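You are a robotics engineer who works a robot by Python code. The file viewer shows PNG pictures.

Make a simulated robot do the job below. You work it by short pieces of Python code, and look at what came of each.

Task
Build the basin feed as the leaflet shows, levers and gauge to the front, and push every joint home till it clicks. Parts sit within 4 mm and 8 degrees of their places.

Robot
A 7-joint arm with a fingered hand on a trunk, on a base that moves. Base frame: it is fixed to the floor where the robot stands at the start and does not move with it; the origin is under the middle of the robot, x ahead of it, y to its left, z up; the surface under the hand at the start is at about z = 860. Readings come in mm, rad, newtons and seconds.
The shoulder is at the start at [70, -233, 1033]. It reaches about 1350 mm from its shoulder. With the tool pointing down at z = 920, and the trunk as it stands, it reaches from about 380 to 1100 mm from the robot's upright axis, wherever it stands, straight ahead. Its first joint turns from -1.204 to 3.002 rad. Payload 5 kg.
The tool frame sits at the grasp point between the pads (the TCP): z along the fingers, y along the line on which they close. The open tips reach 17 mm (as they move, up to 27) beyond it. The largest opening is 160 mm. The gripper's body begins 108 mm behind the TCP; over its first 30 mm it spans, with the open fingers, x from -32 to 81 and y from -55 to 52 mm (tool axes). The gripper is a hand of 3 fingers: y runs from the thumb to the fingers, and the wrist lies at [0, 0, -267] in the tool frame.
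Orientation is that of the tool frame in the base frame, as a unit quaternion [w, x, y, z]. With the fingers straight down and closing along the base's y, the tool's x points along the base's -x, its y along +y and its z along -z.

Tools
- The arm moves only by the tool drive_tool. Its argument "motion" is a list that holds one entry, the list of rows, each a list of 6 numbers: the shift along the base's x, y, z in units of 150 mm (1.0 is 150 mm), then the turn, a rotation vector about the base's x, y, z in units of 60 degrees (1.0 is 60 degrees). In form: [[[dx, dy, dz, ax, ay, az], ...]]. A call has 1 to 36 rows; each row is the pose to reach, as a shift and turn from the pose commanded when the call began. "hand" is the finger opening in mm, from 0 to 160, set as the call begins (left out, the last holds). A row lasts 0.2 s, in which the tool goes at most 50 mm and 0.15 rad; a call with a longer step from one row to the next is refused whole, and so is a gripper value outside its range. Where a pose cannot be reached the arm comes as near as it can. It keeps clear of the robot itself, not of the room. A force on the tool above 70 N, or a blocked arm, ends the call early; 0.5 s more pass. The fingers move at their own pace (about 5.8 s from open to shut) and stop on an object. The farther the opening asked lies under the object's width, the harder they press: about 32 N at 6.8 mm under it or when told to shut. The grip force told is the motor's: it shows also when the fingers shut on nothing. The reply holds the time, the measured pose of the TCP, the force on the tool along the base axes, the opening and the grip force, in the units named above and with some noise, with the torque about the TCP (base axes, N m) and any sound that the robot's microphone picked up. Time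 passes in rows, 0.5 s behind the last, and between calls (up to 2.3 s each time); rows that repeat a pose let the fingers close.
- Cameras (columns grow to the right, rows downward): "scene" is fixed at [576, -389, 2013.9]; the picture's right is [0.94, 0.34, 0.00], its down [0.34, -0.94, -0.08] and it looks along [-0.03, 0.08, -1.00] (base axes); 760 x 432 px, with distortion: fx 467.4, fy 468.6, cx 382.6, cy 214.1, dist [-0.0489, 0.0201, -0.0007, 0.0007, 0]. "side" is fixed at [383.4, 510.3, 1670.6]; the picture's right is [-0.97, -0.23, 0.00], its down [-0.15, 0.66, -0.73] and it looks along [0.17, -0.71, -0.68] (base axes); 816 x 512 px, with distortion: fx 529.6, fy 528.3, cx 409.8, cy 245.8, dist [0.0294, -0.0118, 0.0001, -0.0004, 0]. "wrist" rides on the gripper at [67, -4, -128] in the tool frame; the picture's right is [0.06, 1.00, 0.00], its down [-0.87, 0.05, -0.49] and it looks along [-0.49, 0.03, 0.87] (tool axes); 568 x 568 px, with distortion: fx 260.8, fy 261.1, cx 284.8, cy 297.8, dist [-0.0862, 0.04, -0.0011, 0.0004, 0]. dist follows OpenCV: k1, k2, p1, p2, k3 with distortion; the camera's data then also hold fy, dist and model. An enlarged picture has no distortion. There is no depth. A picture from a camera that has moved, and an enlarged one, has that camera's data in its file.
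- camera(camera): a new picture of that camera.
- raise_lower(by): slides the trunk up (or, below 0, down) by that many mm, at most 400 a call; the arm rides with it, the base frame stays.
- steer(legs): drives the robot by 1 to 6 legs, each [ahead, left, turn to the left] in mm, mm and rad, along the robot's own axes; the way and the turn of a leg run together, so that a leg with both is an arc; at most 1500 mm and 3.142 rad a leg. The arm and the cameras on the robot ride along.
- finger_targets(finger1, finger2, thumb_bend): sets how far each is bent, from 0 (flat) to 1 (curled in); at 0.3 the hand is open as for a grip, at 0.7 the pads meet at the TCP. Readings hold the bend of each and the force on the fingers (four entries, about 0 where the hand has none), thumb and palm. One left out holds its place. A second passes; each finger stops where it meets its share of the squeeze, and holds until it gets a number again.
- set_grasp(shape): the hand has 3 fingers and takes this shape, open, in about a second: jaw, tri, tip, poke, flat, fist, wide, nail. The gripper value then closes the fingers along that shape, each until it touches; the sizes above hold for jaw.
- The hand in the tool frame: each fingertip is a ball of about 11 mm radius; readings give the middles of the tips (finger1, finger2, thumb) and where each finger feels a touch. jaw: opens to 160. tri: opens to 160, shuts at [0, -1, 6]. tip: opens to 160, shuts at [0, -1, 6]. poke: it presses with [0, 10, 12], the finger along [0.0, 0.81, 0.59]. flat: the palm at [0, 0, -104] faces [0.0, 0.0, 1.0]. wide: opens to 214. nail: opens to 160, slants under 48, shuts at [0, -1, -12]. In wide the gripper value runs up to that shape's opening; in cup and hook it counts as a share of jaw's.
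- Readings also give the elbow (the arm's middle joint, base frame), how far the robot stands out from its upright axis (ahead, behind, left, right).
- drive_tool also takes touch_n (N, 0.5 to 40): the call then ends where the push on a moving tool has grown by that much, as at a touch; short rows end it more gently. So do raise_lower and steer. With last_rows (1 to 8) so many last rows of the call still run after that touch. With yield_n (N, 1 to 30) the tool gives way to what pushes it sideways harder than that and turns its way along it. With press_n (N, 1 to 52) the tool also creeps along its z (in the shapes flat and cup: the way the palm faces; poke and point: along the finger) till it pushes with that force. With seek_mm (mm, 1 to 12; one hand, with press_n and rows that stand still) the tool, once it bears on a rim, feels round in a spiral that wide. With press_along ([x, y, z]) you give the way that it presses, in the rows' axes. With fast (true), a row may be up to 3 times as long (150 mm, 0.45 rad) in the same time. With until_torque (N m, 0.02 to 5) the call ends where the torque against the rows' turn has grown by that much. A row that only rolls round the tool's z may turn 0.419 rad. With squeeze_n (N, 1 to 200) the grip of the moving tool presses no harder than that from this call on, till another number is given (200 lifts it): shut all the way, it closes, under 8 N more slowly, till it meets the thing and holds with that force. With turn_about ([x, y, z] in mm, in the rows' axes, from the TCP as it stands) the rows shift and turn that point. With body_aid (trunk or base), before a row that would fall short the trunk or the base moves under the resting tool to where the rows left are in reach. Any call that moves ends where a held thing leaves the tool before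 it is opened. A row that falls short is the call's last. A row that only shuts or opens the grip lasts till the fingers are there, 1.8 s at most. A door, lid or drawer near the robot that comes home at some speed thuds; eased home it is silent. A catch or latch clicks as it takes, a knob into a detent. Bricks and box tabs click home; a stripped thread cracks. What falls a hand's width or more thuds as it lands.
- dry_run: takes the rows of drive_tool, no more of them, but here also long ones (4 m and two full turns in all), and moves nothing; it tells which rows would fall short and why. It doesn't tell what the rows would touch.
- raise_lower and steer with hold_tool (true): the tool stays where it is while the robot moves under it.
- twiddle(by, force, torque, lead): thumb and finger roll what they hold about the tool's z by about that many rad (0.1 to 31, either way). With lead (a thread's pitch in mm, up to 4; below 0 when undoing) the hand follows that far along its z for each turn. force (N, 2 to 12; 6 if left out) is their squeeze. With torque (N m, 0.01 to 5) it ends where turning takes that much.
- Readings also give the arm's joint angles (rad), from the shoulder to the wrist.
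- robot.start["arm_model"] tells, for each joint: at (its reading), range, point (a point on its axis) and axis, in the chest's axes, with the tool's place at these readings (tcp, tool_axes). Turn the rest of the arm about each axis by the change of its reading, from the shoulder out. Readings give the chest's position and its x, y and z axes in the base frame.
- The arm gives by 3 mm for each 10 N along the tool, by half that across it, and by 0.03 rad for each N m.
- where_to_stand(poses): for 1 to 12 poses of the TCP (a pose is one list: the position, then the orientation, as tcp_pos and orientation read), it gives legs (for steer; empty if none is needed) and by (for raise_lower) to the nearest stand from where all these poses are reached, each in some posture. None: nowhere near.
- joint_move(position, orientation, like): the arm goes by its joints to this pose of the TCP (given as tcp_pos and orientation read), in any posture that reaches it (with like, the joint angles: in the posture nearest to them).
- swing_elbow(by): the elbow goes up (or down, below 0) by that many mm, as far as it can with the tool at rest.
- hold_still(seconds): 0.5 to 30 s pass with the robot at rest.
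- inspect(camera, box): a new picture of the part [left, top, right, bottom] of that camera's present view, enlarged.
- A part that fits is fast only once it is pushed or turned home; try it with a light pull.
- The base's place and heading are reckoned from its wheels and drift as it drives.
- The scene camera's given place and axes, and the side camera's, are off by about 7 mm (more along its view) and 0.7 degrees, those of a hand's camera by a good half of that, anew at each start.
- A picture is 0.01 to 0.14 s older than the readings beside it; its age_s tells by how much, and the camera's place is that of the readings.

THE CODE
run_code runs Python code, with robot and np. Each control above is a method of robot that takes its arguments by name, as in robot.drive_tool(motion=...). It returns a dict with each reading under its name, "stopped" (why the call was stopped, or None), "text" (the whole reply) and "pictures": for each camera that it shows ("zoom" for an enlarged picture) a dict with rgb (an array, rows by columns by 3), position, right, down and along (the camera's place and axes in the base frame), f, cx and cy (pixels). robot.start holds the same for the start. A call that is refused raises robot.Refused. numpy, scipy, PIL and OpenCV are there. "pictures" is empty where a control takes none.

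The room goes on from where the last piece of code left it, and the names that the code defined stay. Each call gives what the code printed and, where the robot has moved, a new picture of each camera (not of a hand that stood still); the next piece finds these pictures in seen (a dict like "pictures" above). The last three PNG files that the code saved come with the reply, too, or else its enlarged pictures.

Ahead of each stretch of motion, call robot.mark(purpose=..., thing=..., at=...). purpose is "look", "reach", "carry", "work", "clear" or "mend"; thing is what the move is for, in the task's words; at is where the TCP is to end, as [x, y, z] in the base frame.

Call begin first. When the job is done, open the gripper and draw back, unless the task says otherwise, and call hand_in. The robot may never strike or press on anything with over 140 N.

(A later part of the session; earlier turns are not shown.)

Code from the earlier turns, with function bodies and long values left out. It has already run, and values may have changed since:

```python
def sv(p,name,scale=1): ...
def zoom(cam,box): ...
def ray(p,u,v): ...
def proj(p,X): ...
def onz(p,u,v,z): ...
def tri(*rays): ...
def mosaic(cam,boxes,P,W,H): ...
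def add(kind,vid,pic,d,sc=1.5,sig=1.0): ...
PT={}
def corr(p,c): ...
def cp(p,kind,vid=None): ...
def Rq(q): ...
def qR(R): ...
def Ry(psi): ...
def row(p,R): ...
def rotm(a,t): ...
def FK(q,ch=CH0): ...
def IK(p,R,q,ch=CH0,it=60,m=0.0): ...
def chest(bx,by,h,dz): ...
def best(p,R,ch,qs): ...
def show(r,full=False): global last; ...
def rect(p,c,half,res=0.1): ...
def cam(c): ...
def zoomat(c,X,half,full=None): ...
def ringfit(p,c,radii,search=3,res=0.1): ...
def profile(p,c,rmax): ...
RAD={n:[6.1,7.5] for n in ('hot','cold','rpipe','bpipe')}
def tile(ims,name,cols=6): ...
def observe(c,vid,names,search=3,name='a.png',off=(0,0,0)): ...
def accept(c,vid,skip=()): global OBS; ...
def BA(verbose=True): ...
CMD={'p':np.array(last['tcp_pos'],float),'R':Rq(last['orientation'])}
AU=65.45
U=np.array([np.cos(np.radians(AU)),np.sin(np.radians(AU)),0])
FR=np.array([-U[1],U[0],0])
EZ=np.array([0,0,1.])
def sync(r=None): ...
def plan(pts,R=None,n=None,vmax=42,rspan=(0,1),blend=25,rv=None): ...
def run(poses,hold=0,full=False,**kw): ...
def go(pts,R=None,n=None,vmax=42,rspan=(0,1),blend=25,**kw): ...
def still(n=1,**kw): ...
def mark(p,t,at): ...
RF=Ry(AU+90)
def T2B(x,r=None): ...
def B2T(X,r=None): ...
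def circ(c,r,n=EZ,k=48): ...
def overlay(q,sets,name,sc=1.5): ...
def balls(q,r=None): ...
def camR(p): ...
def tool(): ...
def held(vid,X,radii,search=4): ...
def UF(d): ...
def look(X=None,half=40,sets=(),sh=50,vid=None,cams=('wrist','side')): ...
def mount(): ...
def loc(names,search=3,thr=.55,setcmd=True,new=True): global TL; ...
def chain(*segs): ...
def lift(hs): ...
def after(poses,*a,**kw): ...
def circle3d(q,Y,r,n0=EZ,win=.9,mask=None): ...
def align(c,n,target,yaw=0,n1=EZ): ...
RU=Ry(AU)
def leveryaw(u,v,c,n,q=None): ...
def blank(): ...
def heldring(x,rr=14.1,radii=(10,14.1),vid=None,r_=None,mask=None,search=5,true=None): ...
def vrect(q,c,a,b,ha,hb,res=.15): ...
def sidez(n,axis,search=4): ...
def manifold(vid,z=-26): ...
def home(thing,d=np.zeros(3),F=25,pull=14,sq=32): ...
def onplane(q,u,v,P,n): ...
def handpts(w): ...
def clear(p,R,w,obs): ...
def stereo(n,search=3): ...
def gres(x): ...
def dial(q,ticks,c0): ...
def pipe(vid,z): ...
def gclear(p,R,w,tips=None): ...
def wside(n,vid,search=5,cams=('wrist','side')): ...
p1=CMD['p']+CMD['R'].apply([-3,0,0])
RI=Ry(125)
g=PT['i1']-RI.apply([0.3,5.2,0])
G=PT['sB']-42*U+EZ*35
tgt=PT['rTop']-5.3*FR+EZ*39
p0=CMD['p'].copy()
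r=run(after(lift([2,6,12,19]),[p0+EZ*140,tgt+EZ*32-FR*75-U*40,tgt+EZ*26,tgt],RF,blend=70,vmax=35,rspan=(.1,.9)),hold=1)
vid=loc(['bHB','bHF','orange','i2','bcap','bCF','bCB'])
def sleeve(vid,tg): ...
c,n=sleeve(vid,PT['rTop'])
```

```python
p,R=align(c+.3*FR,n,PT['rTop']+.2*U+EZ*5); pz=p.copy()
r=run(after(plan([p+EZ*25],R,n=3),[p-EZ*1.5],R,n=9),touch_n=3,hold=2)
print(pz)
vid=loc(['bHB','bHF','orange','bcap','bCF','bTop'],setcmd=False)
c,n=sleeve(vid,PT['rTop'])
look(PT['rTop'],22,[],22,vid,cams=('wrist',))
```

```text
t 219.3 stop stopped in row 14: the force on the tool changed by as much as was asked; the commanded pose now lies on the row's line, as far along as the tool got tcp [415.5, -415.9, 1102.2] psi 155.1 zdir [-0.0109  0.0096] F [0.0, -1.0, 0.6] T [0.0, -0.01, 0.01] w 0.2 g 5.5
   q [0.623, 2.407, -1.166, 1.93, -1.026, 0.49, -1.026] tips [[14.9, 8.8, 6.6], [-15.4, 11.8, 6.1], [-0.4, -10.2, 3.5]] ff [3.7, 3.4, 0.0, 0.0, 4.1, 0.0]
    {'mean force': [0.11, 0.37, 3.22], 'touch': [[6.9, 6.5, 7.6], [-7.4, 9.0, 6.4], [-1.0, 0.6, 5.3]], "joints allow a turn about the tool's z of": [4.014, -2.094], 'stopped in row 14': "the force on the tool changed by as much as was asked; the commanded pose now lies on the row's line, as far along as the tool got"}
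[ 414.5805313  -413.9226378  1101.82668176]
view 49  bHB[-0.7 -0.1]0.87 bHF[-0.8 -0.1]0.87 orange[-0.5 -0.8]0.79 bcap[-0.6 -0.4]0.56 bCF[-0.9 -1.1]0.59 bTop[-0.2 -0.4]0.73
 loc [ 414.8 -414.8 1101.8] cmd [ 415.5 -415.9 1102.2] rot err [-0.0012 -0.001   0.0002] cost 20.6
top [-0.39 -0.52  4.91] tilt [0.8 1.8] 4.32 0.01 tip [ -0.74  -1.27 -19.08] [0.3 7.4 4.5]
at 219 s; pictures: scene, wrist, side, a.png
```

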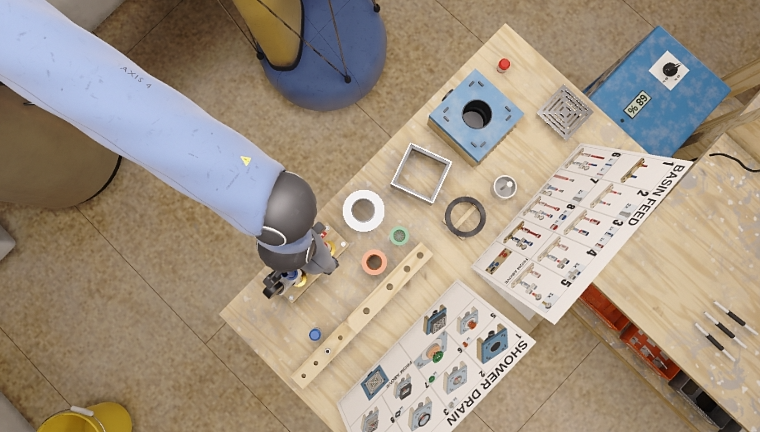

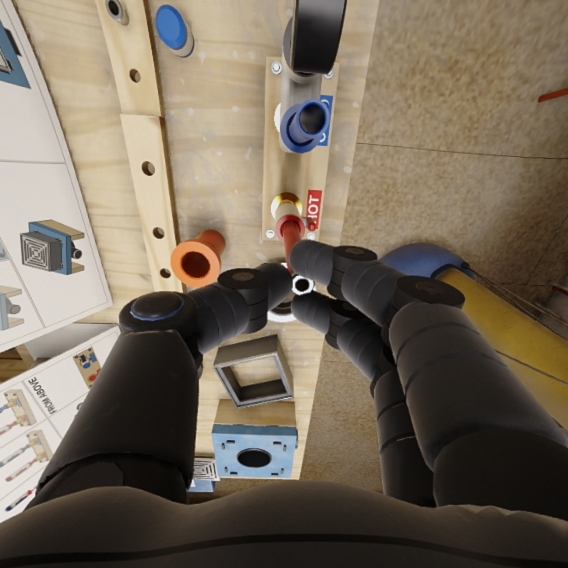

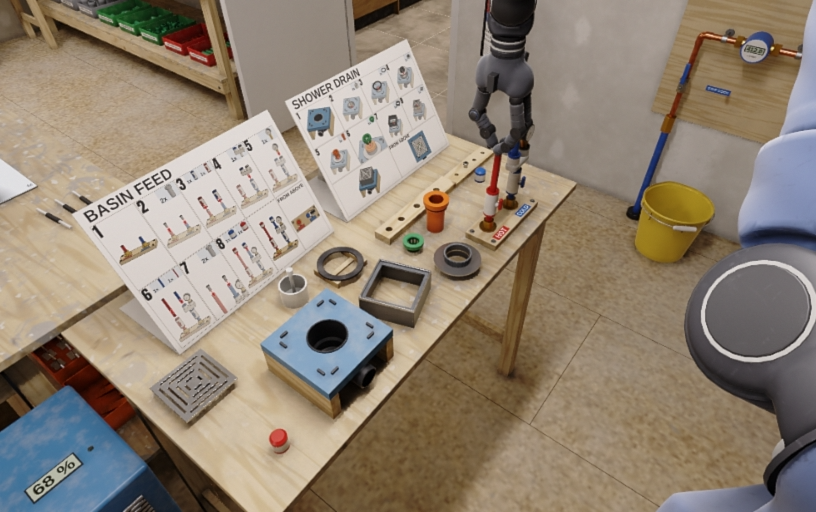

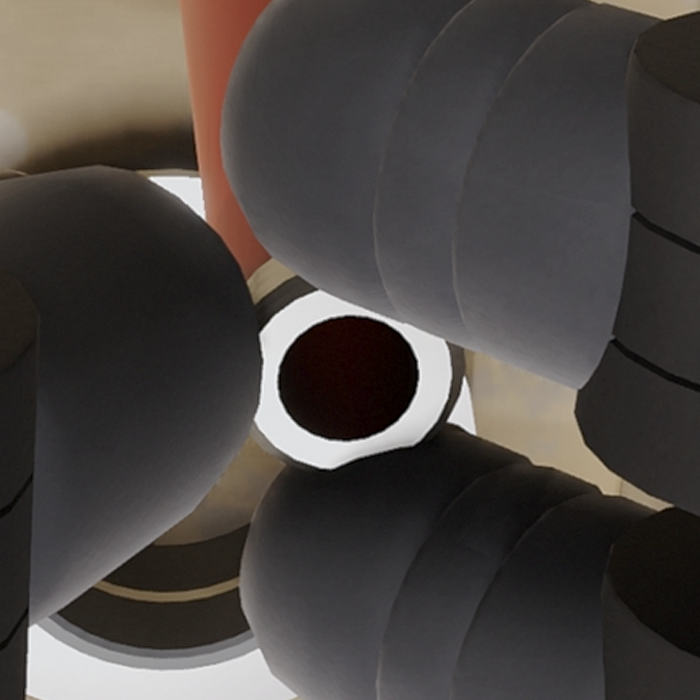

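```python
CMD['p']=TL['tcp_pos'].copy()
mark('clear','third pipe sleeve',CMD['p']+EZ*35)
r=go([CMD['p']-4*FR-1.5*U],n=3,hand=24,hold=1)
assert max(last['finger forces'])<1.0
r=go([CMD['p']+EZ*32],n=3)
RI=Ry(AU); g=PT['i2']-RI.apply([0.3,5.2,0]); g[2]=894.8
mark('reach','fourth pipe sleeve',g)
r=go([CMD['p']-FR*125-U*45,g+EZ*110,g+EZ*25],RI,blend=70,hand=18,rspan=(.05,.95),hold=1)
vid=loc(['i2','bcap','bCB','bCF'])
PT['rTopI']=PT['rTop']+EZ*5; RAD['rTopI']=[4.25,6.2]; PT['rTopI']=stereo('rTopI',6)
blank()
```

```text
t 220.6 stop None tcp [417.6, -418.8, 1102.2] psi 155.1 zdir [-0.0109  0.0096] F [0.6, 0.4, -0.2] T [0.01, 0.03, 0.03] w 23.9 g 0.0
   q [0.62, 2.403, -1.164, 1.922, -1.026, 0.494, -1.03] tips [[14.8, 23.0, 5.2], [-15.1, 23.4, 5.6], [-0.7, -24.2, 4.9]] ff [0.0, 0.1, 0.0, 0.0, 0.1, 0.0]
    {"joints allow a turn about the tool's z of": [4.014, -2.094]}
t 221.6 stop None tcp [417.7, -420.0, 1132.1] psi 155.1 zdir [-0.0109  0.0096] F [-0.3, -0.5, 0.3] T [-0.01, 0.0, -0.02] w 23.6 g 0.1
   q [0.599, 2.433, -1.126, 1.908, -1.049, 0.541, -1.045] tips [[14.8, 23.0, 5.2], [-15.1, 23.4, 5.6], [-0.7, -24.2, 4.9]] ff [0.0, 0.0, 0.0, 0.0, 0.0, 0.1]
    {"joints allow a turn about the tool's z of": [4.014, -2.094]}
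t 225.8 stop None tcp [492.4, -652.9, 916.4] psi 65.7 zdir [-0.002   0.0004] F [0.0, 0.1, 0.1] T [0.0, 0.0, -0.02] w 18.5 g 0.1
   q [0.738, 1.93, -1.395, 1.161, -1.084, 0.476, 0.108] tips [[14.6, 19.0, 7.0], [-15.7, 19.5, 6.1], [0.3, -20.8, 4.0]] ff [0.1, 0.0, 0.0, 0.0, 0.0, 0.0]
    {"joints allow a turn about the tool's z of": [3.142, -4.538]}
view 50  i2[-1.6  1. ]0.74 bcap[-1.6  1. ]0.92
 loc [ 493.1 -652.6  916.7] cmd [ 494.  -649.3  919.8] rot err [-0.0002  0.0017  0.0052] cost 3.5
rTopI [ 407.2 -413.3 1097.6] [-1.88 -0.43  0.09] [0.0, 0.0] [1.46, 0.78]
at 226 s; pictures: scene, wrist, side, a.png
```

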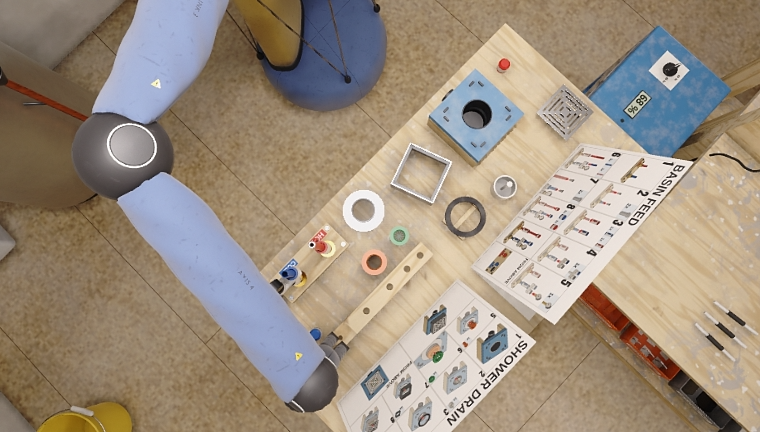

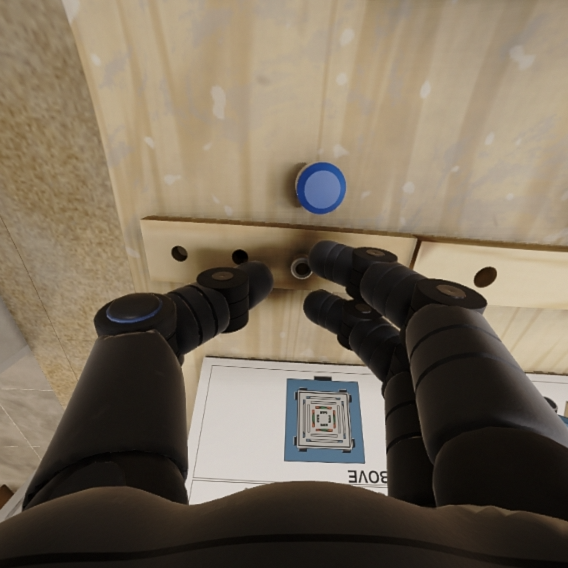

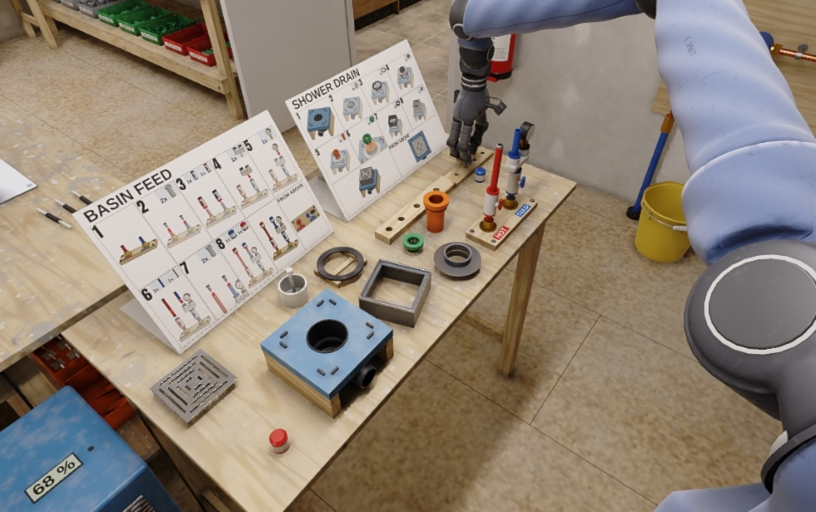

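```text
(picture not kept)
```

```python
XB=stereo('bTop'); 
r=go([g+EZ*10,g],RI,n=6,blend=8)
r=still(6,hand=0,squeeze_n=6.5)
assert min(last['finger forces'][i] for i in (0,1,4))>1.6
CMD['p']=(np.array(last['tcp_pos'])+g)/2
PT['bTop']=(PT['bTop']+XB)/2
tgt=PT['bTop']-6*FR+EZ*39
mark('carry','fourth pipe sleeve to the blue pipe',tgt-EZ*30)
p0=CMD['p'].copy()
r=run(after(lift([2,6,12,19]),[p0+EZ*140,tgt+EZ*32-FR*75-U*30,tgt+EZ*26,tgt],RF,blend=70,vmax=35,rspan=(.05,.95)),hold=1)
vid=loc(['orange','bcap','bCF','bCB','bHB','rTopI'])
c,n=sleeve(vid,PT['bTop'])
look(c-EZ*18,22,[circ(c,4.3,n,k=24),circ(c-n*23,5.3,n,k=24),circ(PT['bTop'],7.5,k=24)],22,vid)
```

```text
bTop [ 376.  -485.7 1092.2] [0.41 0.1  0.27] [0.2, 0.2] [0.67, 0.62]
t 227.5 stop None tcp [494.1, -646.9, 896.4] psi 65.7 zdir [-0.002   0.0004] F [-0.1, 0.2, 0.5] T [-0.01, 0.01, 0.01] w 18.5 g 0.0
   q [0.75, 1.916, -1.428, 1.169, -1.052, 0.468, 0.131] tips [[14.6, 19.0, 7.0], [-15.7, 19.5, 6.1], [0.3, -20.8, 4.0]] ff [0.0, 0.0, 0.0, 0.0, 0.0, 0.1]
    {"joints allow a turn about the tool's z of": [3.142, -4.538]}
t 229.6 stop None tcp [494.4, -649.0, 899.5] psi 65.2 zdir [-0.0035  0.0028] F [-1.6, -0.9, 2.7] T [0.01, 0.0, 0.02] w 0.0 g 5.5
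   q [0.75, 1.916, -1.424, 1.168, -1.058, 0.468, 0.136] tips [[15.0, 3.6, 4.6], [-15.3, 6.8, 4.5], [-0.4, -10.6, 3.7]] ff [2.5, 2.5, 0.1, 0.0, 2.9, 0.0]
    {'mean force': [-0.24, -0.35, 1.3], 'touch': [[7.0, 2.5, 8.5], [-8.5, 4.7, 10.3], [-0.1, -3.5, 9.1]], "joints allow a turn about the tool's z of": [3.142, -4.538]}
t 234.7 stop None tcp [381.8, -486.8, 1130.7] psi 155.5 zdir [0.0006 0.0028] F [0.3, 0.5, -0.4] T [-0.01, -0.03, -0.02] w 0.0 g 3.6
   q [0.586, 2.45, -1.237, 1.803, -0.988, 0.579, -1.175] tips [[15.0, 4.8, 6.2], [-14.6, 6.4, 5.7], [0.6, -8.5, 4.1]] ff [0.1, 0.0, 0.1, 0.0, 0.1, 0.0]
    {"joints allow a turn about the tool's z of": [4.189, -2.094]}
view 51  orange[-1. -3.]0.09 bcap[-0.3  0.2]0.74 bCF[-0.1 -0.5]0.88 bCB[-0.1 -0.1]0.90 bHB[-2.1 -1.4]0.08 rTopI[ 0.  -1.1]1.45
 loc [ 381.9 -484.8 1131.5] cmd [ 381.4 -488.4 1131.1] rot err [ 0.001  -0.0015 -0.0007] cost 5.4
top [ 1.92  2.57 34.9 ] tilt [ 6.7 -3. ] 4.09 0.16 tip [-0.9   3.84 11.1 ] [1.6 7.5 4.5]
at 235 s; pictures: scene, wrist, side, a.png
```

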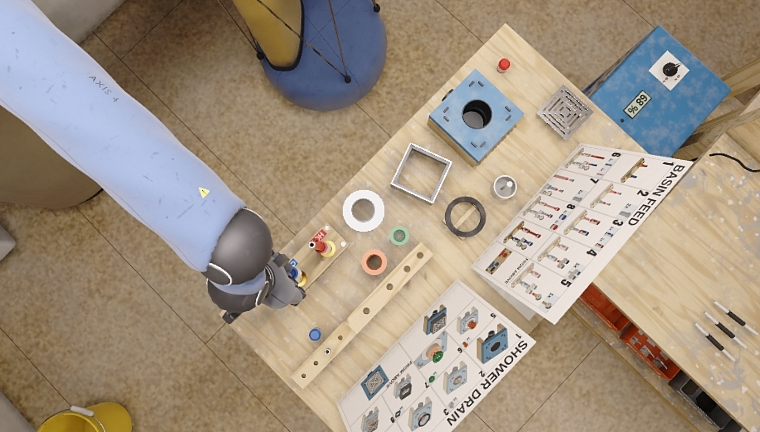

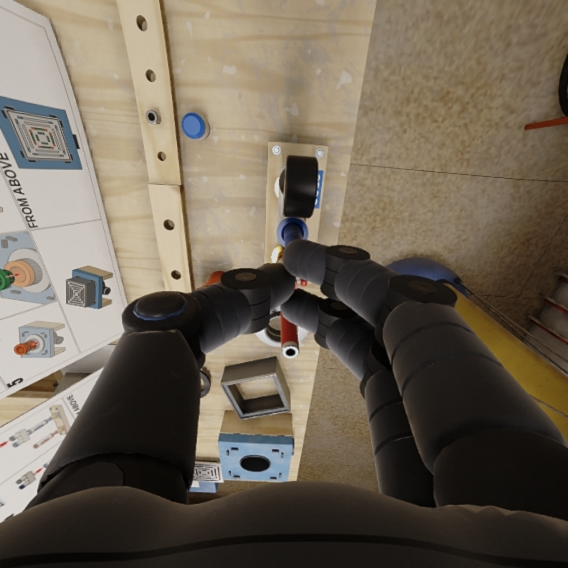

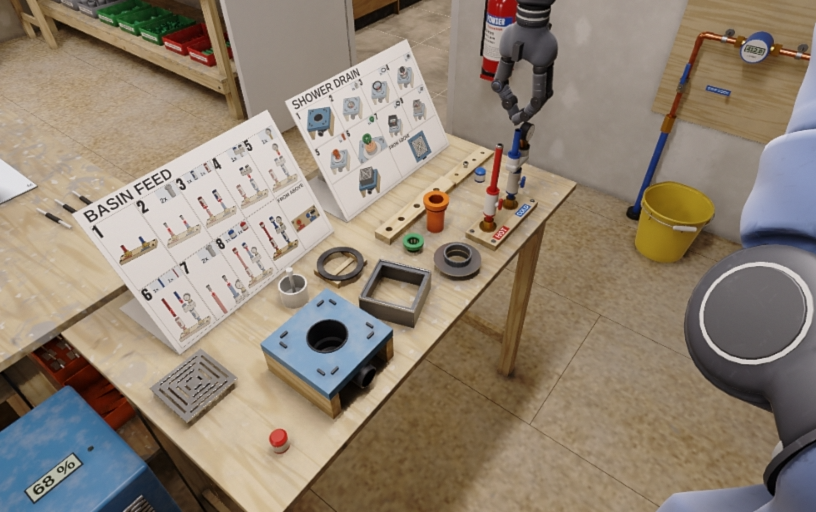

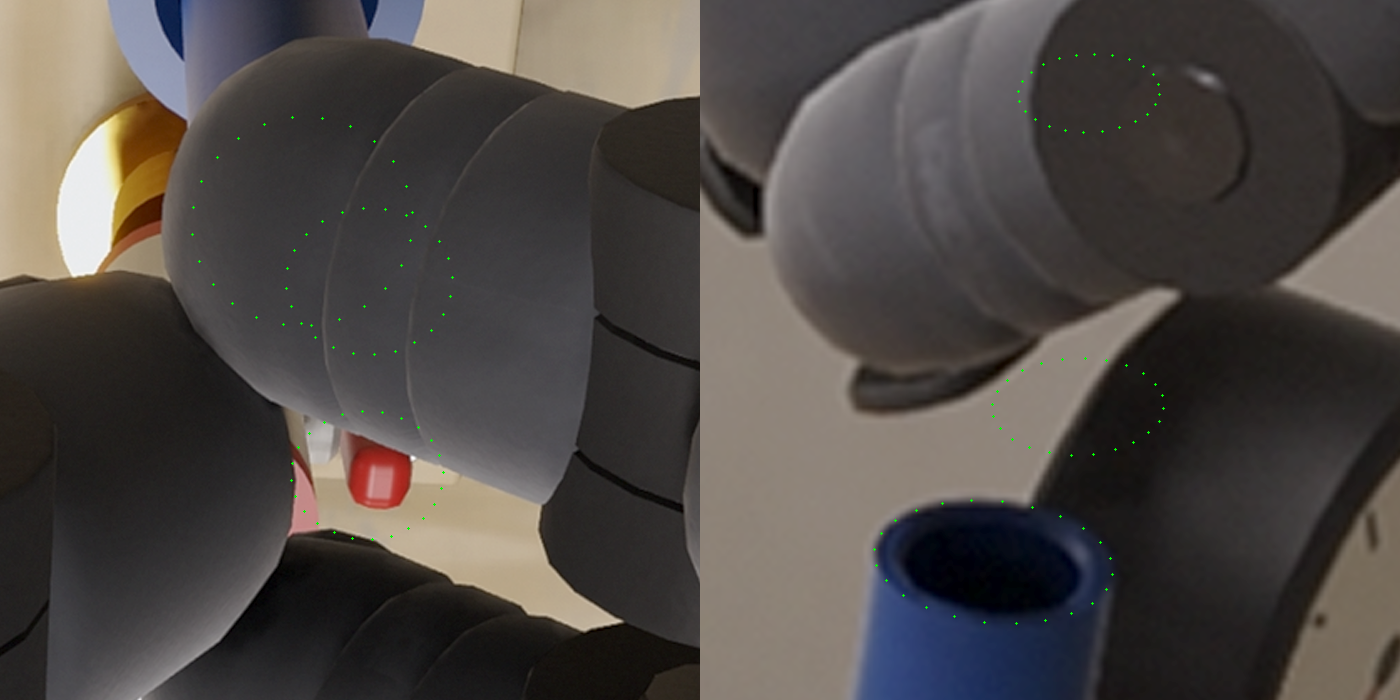

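```python
mark('mend','fourth pipe sleeve, gripped anew',g)
r=go([CMD['p']-FR*100-U*50,g+EZ*110,g+EZ*25],RI,blend=70,hand=18,rspan=(.05,.95),hold=1)
vid=loc(['bcap','i2'])
q=cp(zoomat('wrist',PT['i2'],15),'wrist',vid); Y=ringfit(q,PT['i2'],[4.25,6.2])[0]; print(UF(Y-PT['i2']))
r=go([g+EZ*10,g-EZ*2],RI,n=7,blend=8,touch_n=2,hold=1)
vid=loc(['bcap','i2'],setcmd=False); print(B2T(PT['i2'],TL))
blank()
```

```text
t 238.6 stop None tcp [495.5, -650.6, 921.6] psi 65.4 zdir [-0.0035  0.0028] F [0.2, 1.0, 0.2] T [0.01, 0.01, -0.02] w 16.1 g 0.1
   q [0.752, 1.929, -1.388, 1.159, -1.107, 0.468, 0.101] tips [[15.3, 19.9, 6.2], [-14.6, 19.7, 7.0], [0.4, -22.0, 4.9]] ff [0.0, 0.0, 0.0, 0.0, 0.1, 0.0]
    {"joints allow a turn about the tool's z of": [3.142, -4.538]}
view 52  bcap[-0.6 -0.4]0.91 i2[-0.4 -1.1]0.76
 loc [ 495.1 -650.9  920.5] cmd [ 494.  -649.3  919.8] rot err [0.005  0.0021 0.0013] cost 6.5
[-0.27 -0.13  0.  ]
t 240.7 stop stopped in row 7: the force on the tool changed by as much as was asked; the commanded pose now lies on the row's line, as far along as the tool got tcp [491.4, -649.8, 897.1] psi 65.6 zdir [-0.0008 -0.0039] F [0.3, -0.5, 0.1] T [0.02, -0.01, -0.01] w 17.3 g 0.1
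   q [0.771, 1.916, -1.443, 1.168, -1.052, 0.459, 0.129] tips [[15.3, 19.9, 6.2], [-14.6, 19.7, 7.0], [0.4, -22.0, 4.9]] ff [0.0, 0.1, 0.0, 0.0, 0.1, 0.0]
    {"joints allow a turn about the tool's z of": [3.142, -4.538], 'stopped in row 7': "the force on the tool changed by as much as was asked; the commanded pose now lies on the row's line, as far along as the tool got"}
view 53  bcap[-0.1  1.2]0.94 i2[-0.2  0.7]0.83
 loc [ 492.7 -650.4  894.4] cmd [ 491.4 -649.8  897.1] rot err [ 0.0005 -0.0003  0.0002] cost 4.5
[-0.44194986  6.75503288  4.35788306]
at 241 s; pictures: scene, wrist, side, a.png
```

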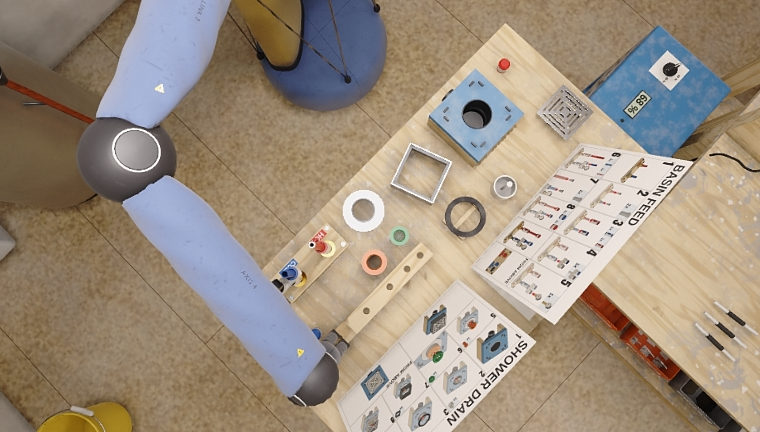

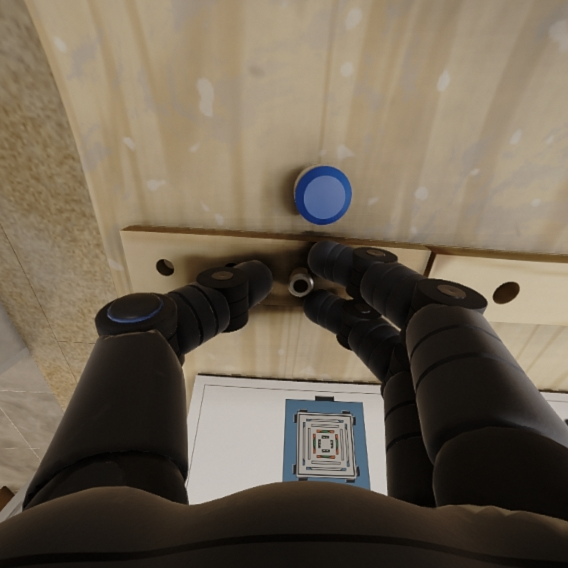

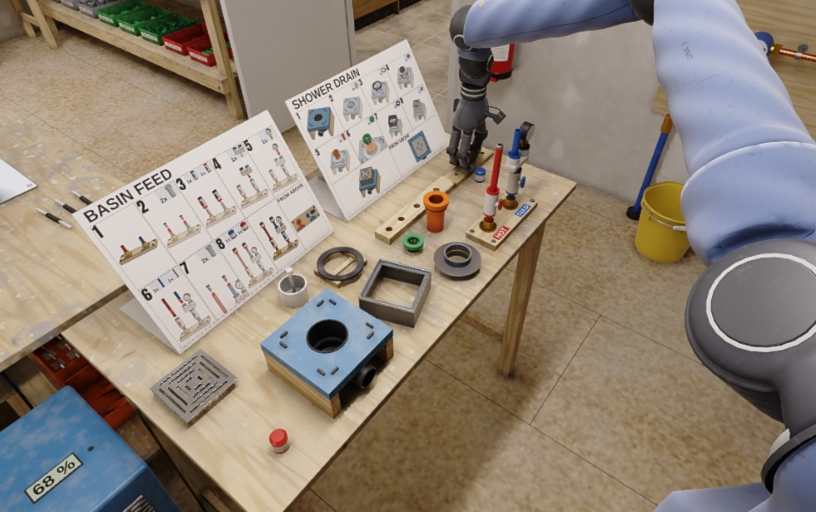

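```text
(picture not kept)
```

```python
CMD['p']=np.array([492.4,-650.2,895.5])
r=go([CMD['p']+1.3*U-.5*FR-EZ*1.2],n=2)
r=still(6,hand=0,squeeze_n=6.5)
vid=loc(['bcap'],setcmd=False); c,n=sleeve(vid,PT['i2'])
look(None,22,[],22,vid,cams=('wrist',))
```

```text
t 241.4 stop None tcp [493.4, -649.8, 894.3] psi 65.4 zdir [-0.0028 -0.0035] F [0.2, -0.9, 1.3] T [-0.03, -0.02, 0.01] w 17.6 g 0.0
   q [0.771, 1.915, -1.44, 1.169, -1.052, 0.456, 0.131] tips [[15.3, 19.9, 6.2], [-15.2, 18.8, 7.1], [0.4, -22.0, 4.9]] ff [0.0, 0.8, 0.0, 0.0, 0.8, 0.0]
    {'touch': [None, [-14.9, 17.8, 19.0], [0.7, -24.1, 18.7]], "joints allow a turn about the tool's z of": [3.142, -4.538]}
t 243.6 stop None tcp [494.3, -649.0, 893.5] psi 65.5 zdir [-0.0004 -0.002 ] F [0.8, -0.6, 0.9] T [0.01, 0.01, 0.02] w 2.4 g 6.8
   q [0.771, 1.915, -1.442, 1.169, -1.052, 0.456, 0.131] tips [[15.2, 10.7, 6.1], [-15.1, 8.2, 6.0], [0.6, -11.1, 3.6]] ff [3.3, 3.7, 0.0, 0.0, 4.4, 0.0]
    {'mean force': [-0.22, -0.41, 1.15], 'touch': [[7.0, 9.2, 5.6], [-6.9, 6.9, 6.6], [-0.1, -0.7, 4.6]], "joints allow a turn about the tool's z of": [3.142, -4.538]}
view 54  bcap[-1.6 -0.4]0.93
 loc [ 494.2 -649.6  895. ] cmd [ 493.4 -649.2  894.3] rot err [ 0.0013  0.0001 -0.0018] cost 2.8
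top [1.1  0.07 0.49] tilt [2.6 0.5] 4.37 0.01 tip [  0.    -0.13 -23.49] [0.7 6.5 4.5]
at 244 s; pictures: scene, wrist, side, a.png
```

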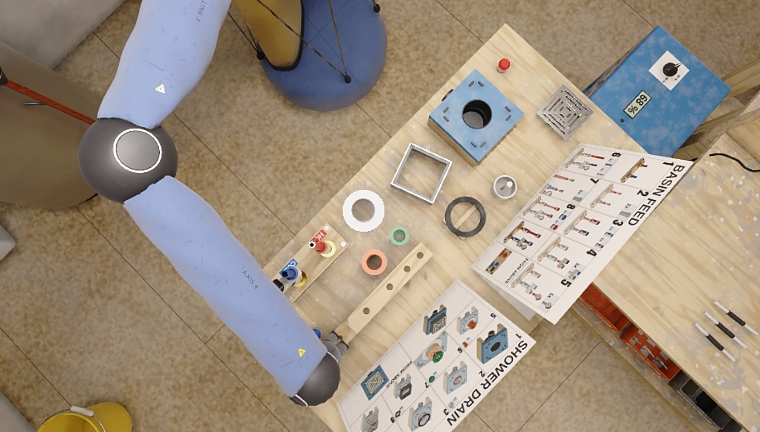

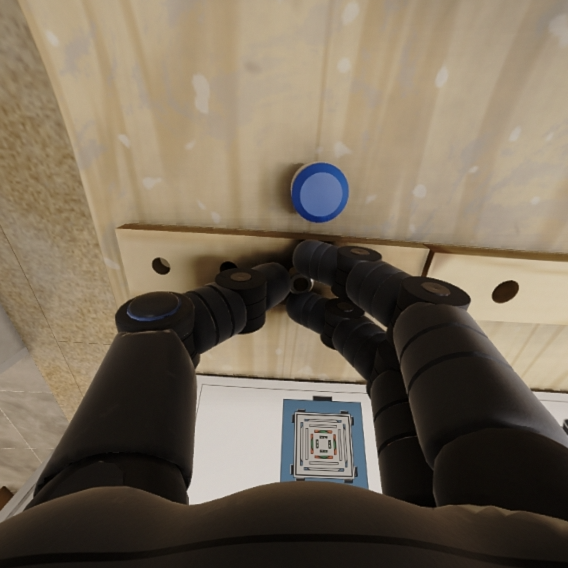

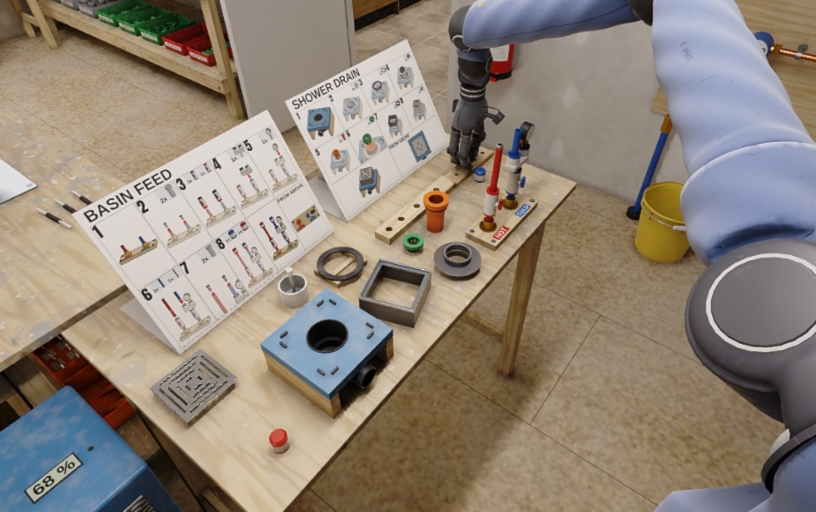

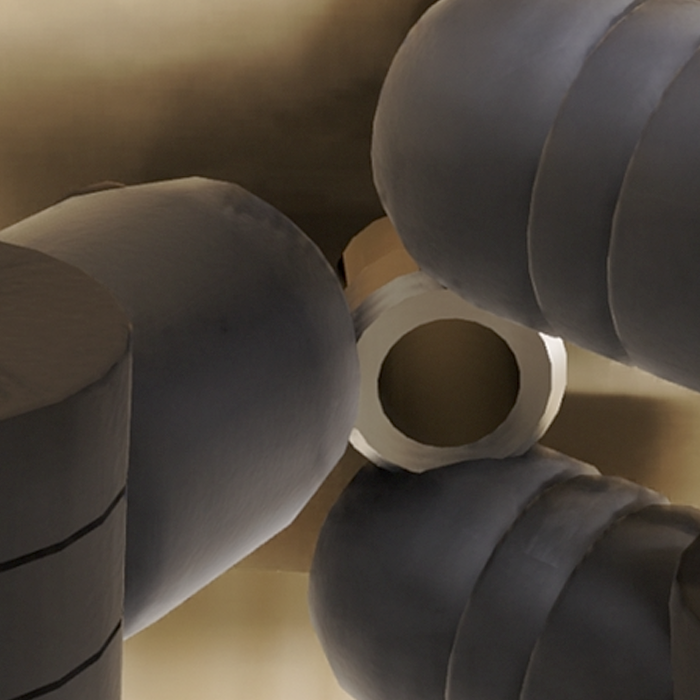

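```python
CMD['p']=np.array([494.2,-649.3,894.2])
tgt=PT['bTop']-6*FR+EZ*39
mark('carry','fourth pipe sleeve to the blue pipe',tgt-EZ*30)
p0=CMD['p'].copy()
r=run(lift([2,6,12,20,30]))
assert min(last['finger forces'][i] for i in (0,1,4))>1.6
r=go([p0+EZ*140,tgt+EZ*32-FR*75-U*30,tgt+EZ*26,tgt],RF,blend=70,vmax=35,rspan=(.02,.95),hold=1)
vid=loc(['bcap','bCF','bCB','rTopI'])
c,n=sleeve(vid,PT['bTop'])
look(c-EZ*18,22,[circ(c,4.3,n,k=24),circ(c-n*23,5.3,n,k=24),circ(PT['bTop'],7.5,k=24)],22,vid)
```

```text
t 245.1 stop None tcp [492.8, -649.4, 923.4] psi 65.5 zdir [-0.0004 -0.002 ] F [0.6, 0.0, -1.1] T [0.04, 0.0, 0.01] w 2.4 g 6.4
   q [0.747, 1.939, -1.386, 1.175, -1.096, 0.464, 0.112] tips [[15.2, 10.7, 6.1], [-15.1, 8.2, 6.0], [0.6, -11.1, 3.6]] ff [3.3, 3.7, 0.1, 0.0, 4.4, 0.0]
    {'touch': [[6.8, 8.9, 5.1], [-7.2, 7.9, 6.2], [0.6, -1.7, 4.4]], "joints allow a turn about the tool's z of": [2.967, -4.538]}
t 248.9 stop None tcp [378.9, -488.1, 1130.8] psi 155.1 zdir [-0.0029 -0.0066] F [-0.3, 0.5, -0.2] T [0.01, 0.02, 0.02] w 2.4 g 6.7
   q [0.597, 2.449, -1.239, 1.803, -1.0, 0.569, -1.175] tips [[15.2, 10.7, 6.1], [-15.1, 8.2, 6.0], [0.6, -11.1, 3.6]] ff [3.4, 3.8, 0.1, 0.0, 4.3, 0.0]
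    {'touch': [[6.7, 8.9, 4.0], [-6.5, 7.2, 5.4], [0.6, -1.9, 3.5]], "joints allow a turn about the tool's z of": [4.189, -2.094]}
view 55  bcap[-0.4  0.4]0.71 bCF[ 0.  -0.3]0.89 bCB[ 0.  -0.1]0.87 rTopI[ 0.2 -1.6]1.51
 loc [ 379.4 -486.8 1131.1] cmd [ 381.4 -488.4 1131.1] rot err [-0.0033  0.002  -0.0067] cost 8.2
top [ 0.04  3.08 34.53] tilt [-0.1  2.5] 4.34 0.008 tip [ 0.09  2.03 10.56] [0.6 6.5 4.5]
at 249 s; pictures: scene, wrist, side, a.png
```

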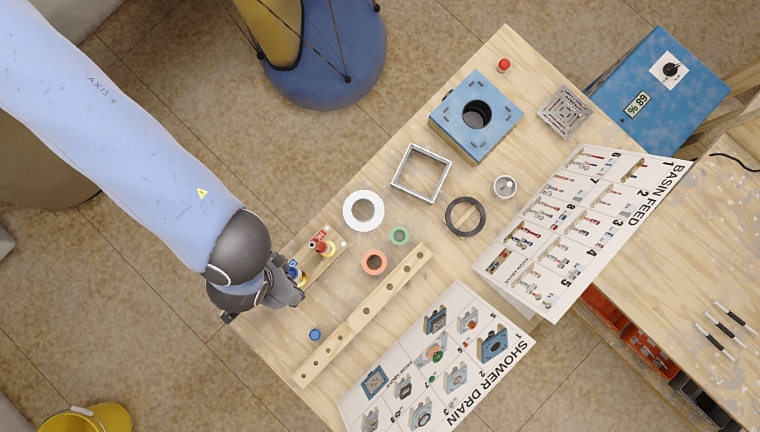

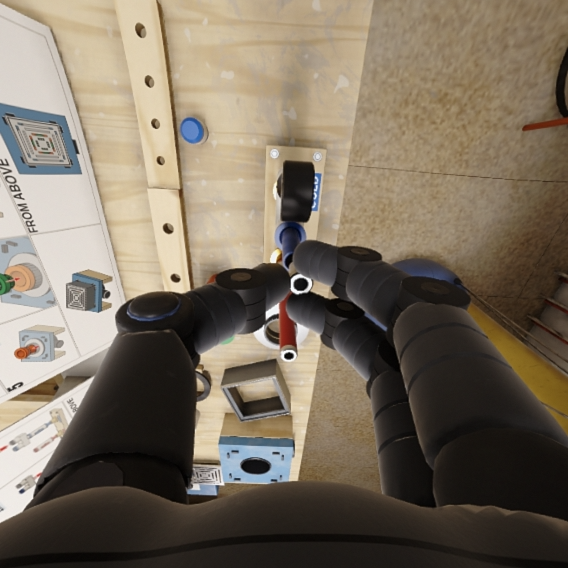

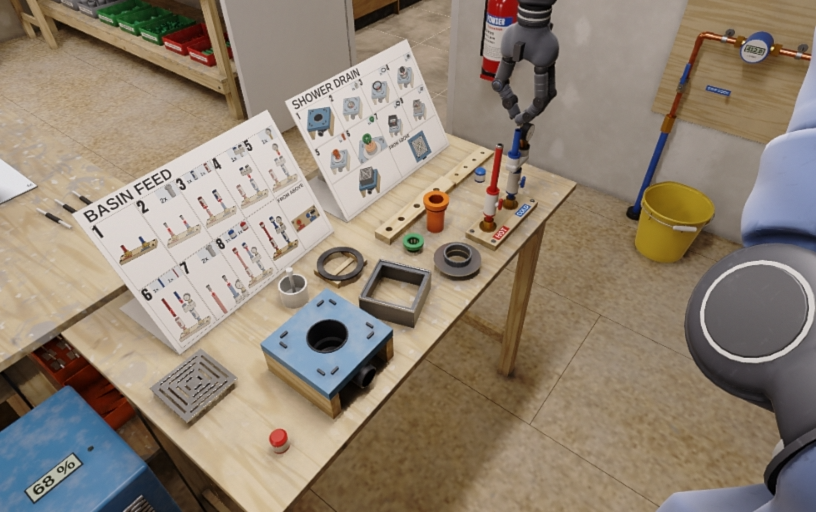

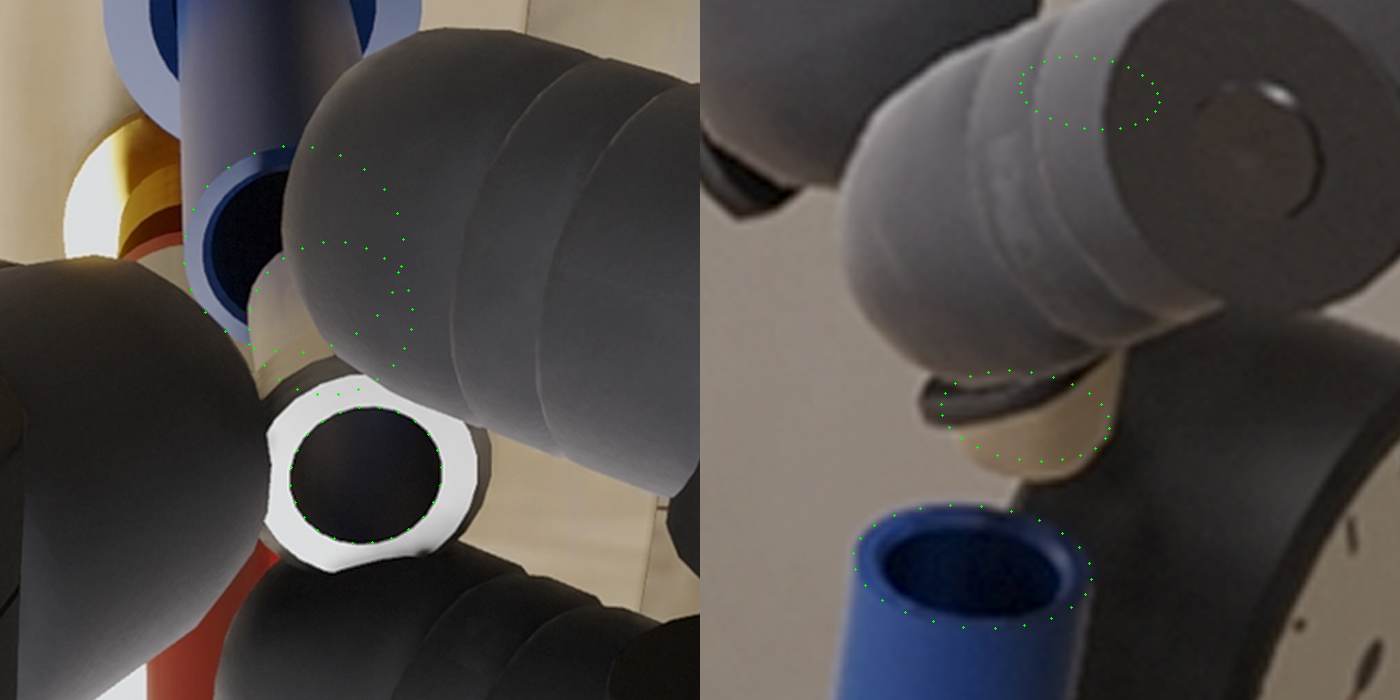

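```python
p,R=align(c-.5*U+EZ*1,n,PT['bTop']+EZ*5); pz=p.copy(); PT['sK']=PT['sB']-42*U; print(gclear(p,R,0,last['fingertips']),gclear(p,R,24))
r=run(after(plan([p+EZ*25],R,n=4),[p-EZ*1.5],R,n=9),touch_n=3,hold=2)
print(pz)
vid=loc(['bcap','bCF','bCB','rTopI'],setcmd=False)
c,n=sleeve(vid,PT['bTop'])
look(PT['bTop'],22,[],22,vid,cams=('wrist',))
```

```text
8.0 10.1
t 252.1 stop stopped in row 14: the force on the tool changed by as much as was asked; the commanded pose now lies on the row's line, as far along as the tool got tcp [385.6, -486.9, 1099.9] psi 155.1 zdir [-0.0413  0.0164] F [-0.3, -0.1, 1.6] T [0.0, 0.01, -0.04] w 2.8 g 6.8
   q [0.572, 2.396, -1.255, 1.782, -1.0, 0.565, -1.169] tips [[14.5, 10.1, 4.8], [-16.3, 8.3, 5.4], [0.6, -11.1, 3.6]] ff [4.5, 4.8, 0.1, 0.1, 4.1, 0.0]
    {'touch': [[6.7, 8.0, 5.4], [-6.9, 6.8, 5.5], [-0.3, -1.5, 4.1]], "joints allow a turn about the tool's z of": [4.189, -2.443], 'stopped in row 14': "the force on the tool changed by as much as was asked; the commanded pose now lies on the row's line, as far along as the tool got"}
[ 382.49425597 -487.7034809  1100.3169247 ]
view 56  bcap[-0.2 -0.1]0.72 bCF[ 0.4 -0.8]0.88 bCB[ 0.  -0.2]0.86 rTopI[ 0.3 -1.4]1.37
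 loc [ 384.7 -487.  1100.4] cmd [ 385.6 -486.9 1099.9] rot err [0.0014 0.0001 0.0005] cost 9.3
top [ 2.37 -1.27  4.04] tilt [ 0.2 -0. ] 4.35 0.011 tip [  2.29  -1.25 -19.96] [0.4 7.  4.6]
at 252 s; pictures: scene, wrist, side, a.png
```

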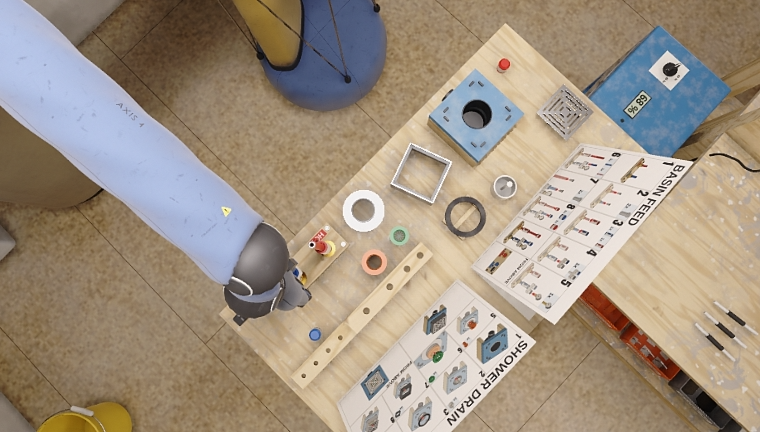

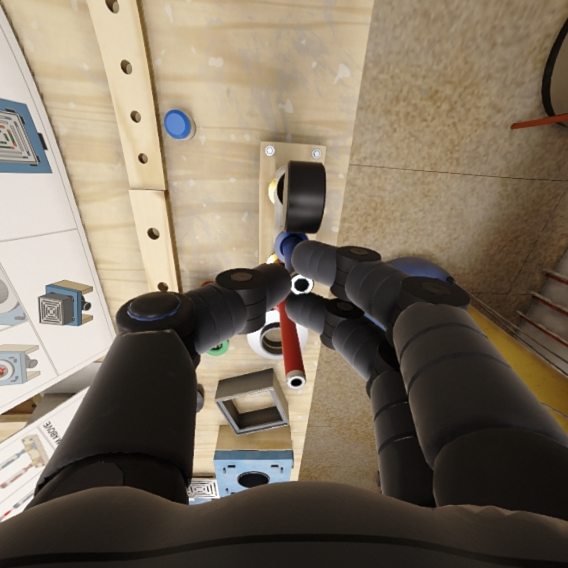

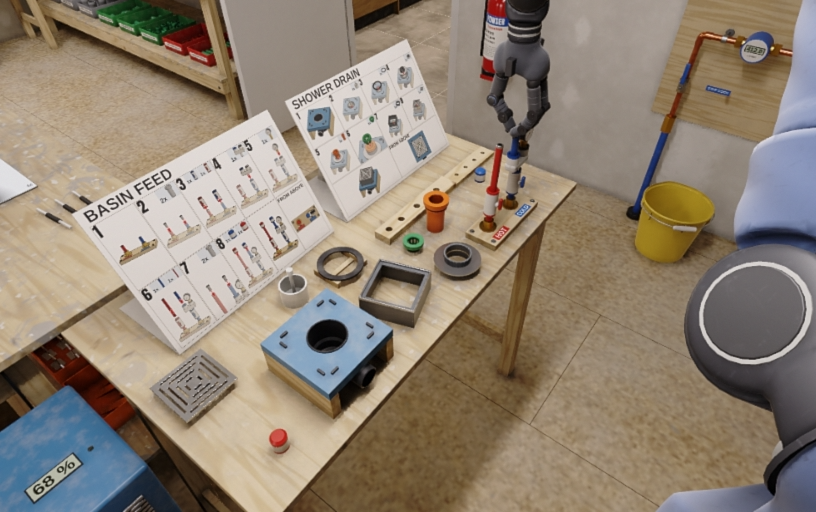

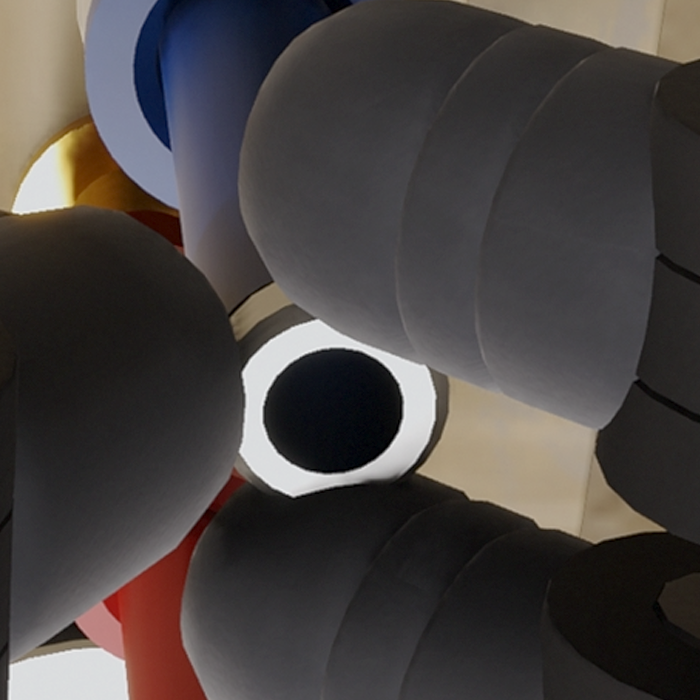

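```python
CMD['p']=TL['tcp_pos'].copy()
mark('clear','fourth pipe sleeve',CMD['p']+EZ*35)
r=go([CMD['p']-4.5*FR-1.5*U],n=3,hand=25,hold=1)
assert max(last['finger forces'])<1.0
r=go([CMD['p']+EZ*33],n=3)
g=PT['bcap']-RU.apply([0,3.2,0])-EZ*7
mark('reach','blue cap',g)
r=go([CMD['p']-FR*95-U*55,g+EZ*110,g+EZ*38],RU,blend=60,hand=44,rspan=(.05,.95),hold=1)
vid=loc(['bcap','bCB','bCF'])
PT['bTopI']=PT['bTop']+EZ*5; RAD['bTopI']=[4.25,6.2]; XB=stereo('bTopI',6)
q=cp(zoomat('side',PT['bTopI'],30),'side'); print(ringfit(q,PT['bTopI'],RAD['bTopI'],8)[:2])
blank()
```

```text
t 253.4 stop None tcp [389.0, -491.8, 1099.2] psi 155.1 zdir [-0.0413  0.0164] F [0.1, -0.2, 0.8] T [0.01, 0.03, 0.0] w 28.4 g 0.1
   q [0.567, 2.391, -1.251, 1.77, -1.0, 0.569, -1.173] tips [[15.0, 26.6, 6.1], [-15.1, 27.4, 6.9], [0.1, -23.9, 5.7]] ff [1.4, 1.3, 0.1, 0.1, 0.0, 0.0]
    {'touch': [[5.8, 23.6, 7.0], [-6.0, 24.4, 6.9], None], "joints allow a turn about the tool's z of": [4.189, -2.443]}
Traceback (most recent call last):
  File "code83", line 5, in <module>
    assert max(last['finger forces'])<1.0
           ^^^^^^^^^^^^^^^^^^^^^^^^^^^^^^
AssertionError
at 253 s; pictures: scene, wrist, side
```

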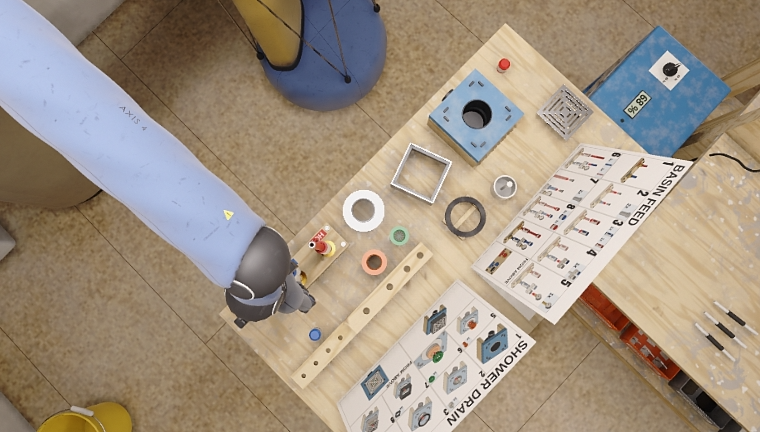

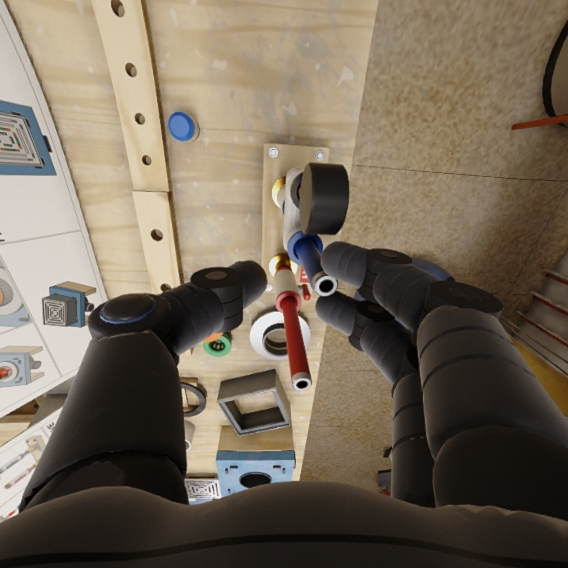

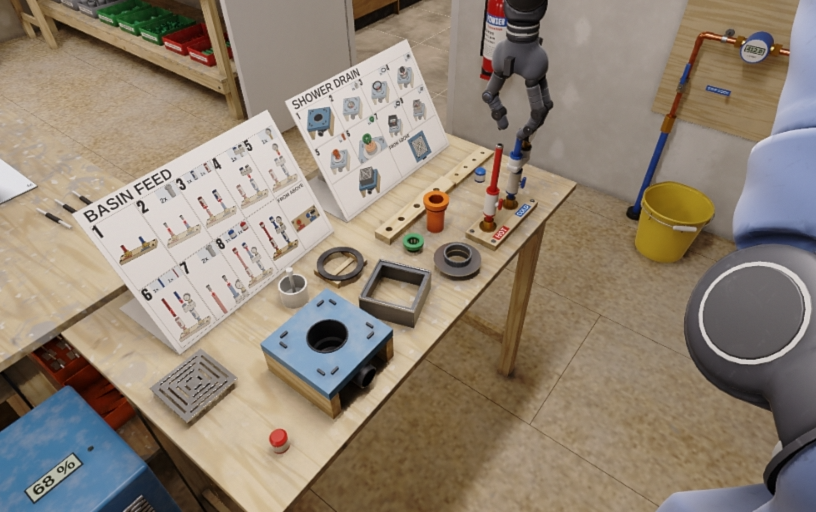

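```python
mark('mend','fourth pipe sleeve, freed from between the fingers',CMD['p']-11*FR)
r=go([CMD['p']-11*FR],n=3)
print(last['bend'])
r=robot.finger_targets(finger1=0.56); show(r)
vid=loc(['bcap','bCF','bCB','rTopI'],setcmd=False)
look(PT['bTop'],30,[],40,vid)
```

```text
t 254.4 stop None tcp [397.1, -495.1, 1100.7] psi 155.1 zdir [-0.0423  0.018 ] F [-0.5, -0.1, 1.3] T [0.02, 0.0, 0.01] w 24.3 g 0.0
   q [0.552, 2.374, -1.237, 1.747, -1.004, 0.576, -1.175] tips [[15.0, 22.7, 6.7], [-14.9, 22.6, 6.8], [0.1, -23.9, 5.7]] ff [1.0, 0.7, 0.0, 0.0, 0.0, 0.0]
    {'touch': [[6.8, 18.2, 7.8], [-7.8, 18.8, 8.0], None], "joints allow a turn about the tool's z of": [4.189, -2.618]}
[0.64, 0.64, 0.64]
t 255.7 stop None tcp [397.0, -495.3, 1100.3] psi 155.2 zdir [-0.0396  0.0174] F [-0.5, 0.5, -0.1] T [0.0, 0.01, 0.0] w 43.9 g 0.3
   q [0.553, 2.374, -1.239, 1.747, -1.004, 0.576, -1.175] tips [[14.8, 32.9, 6.7], [-14.9, 22.6, 6.8], [0.1, -23.9, 5.7]] ff [0.0, 0.5, 0.1, 0.0, 0.1, 0.1]
    {'mean force': [-0.4, 0.42, 0.1], 'touch': [None, [-5.7, 18.9, 7.6], None]}
view 57  bcap[-0.2  0.1]0.79 bCF[ 0.5 -0.3]0.87 bCB[ 0.2 -0.2]0.88 rTopI[ 0.7 -0.6]1.26
 loc [ 398.5 -495.2 1099.8] cmd [ 398.2 -494.8 1100.4] rot err [ 0.0014 -0.0004 -0.0004] cost 8.0
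at 256 s; pictures: scene, wrist, side, a.png
```

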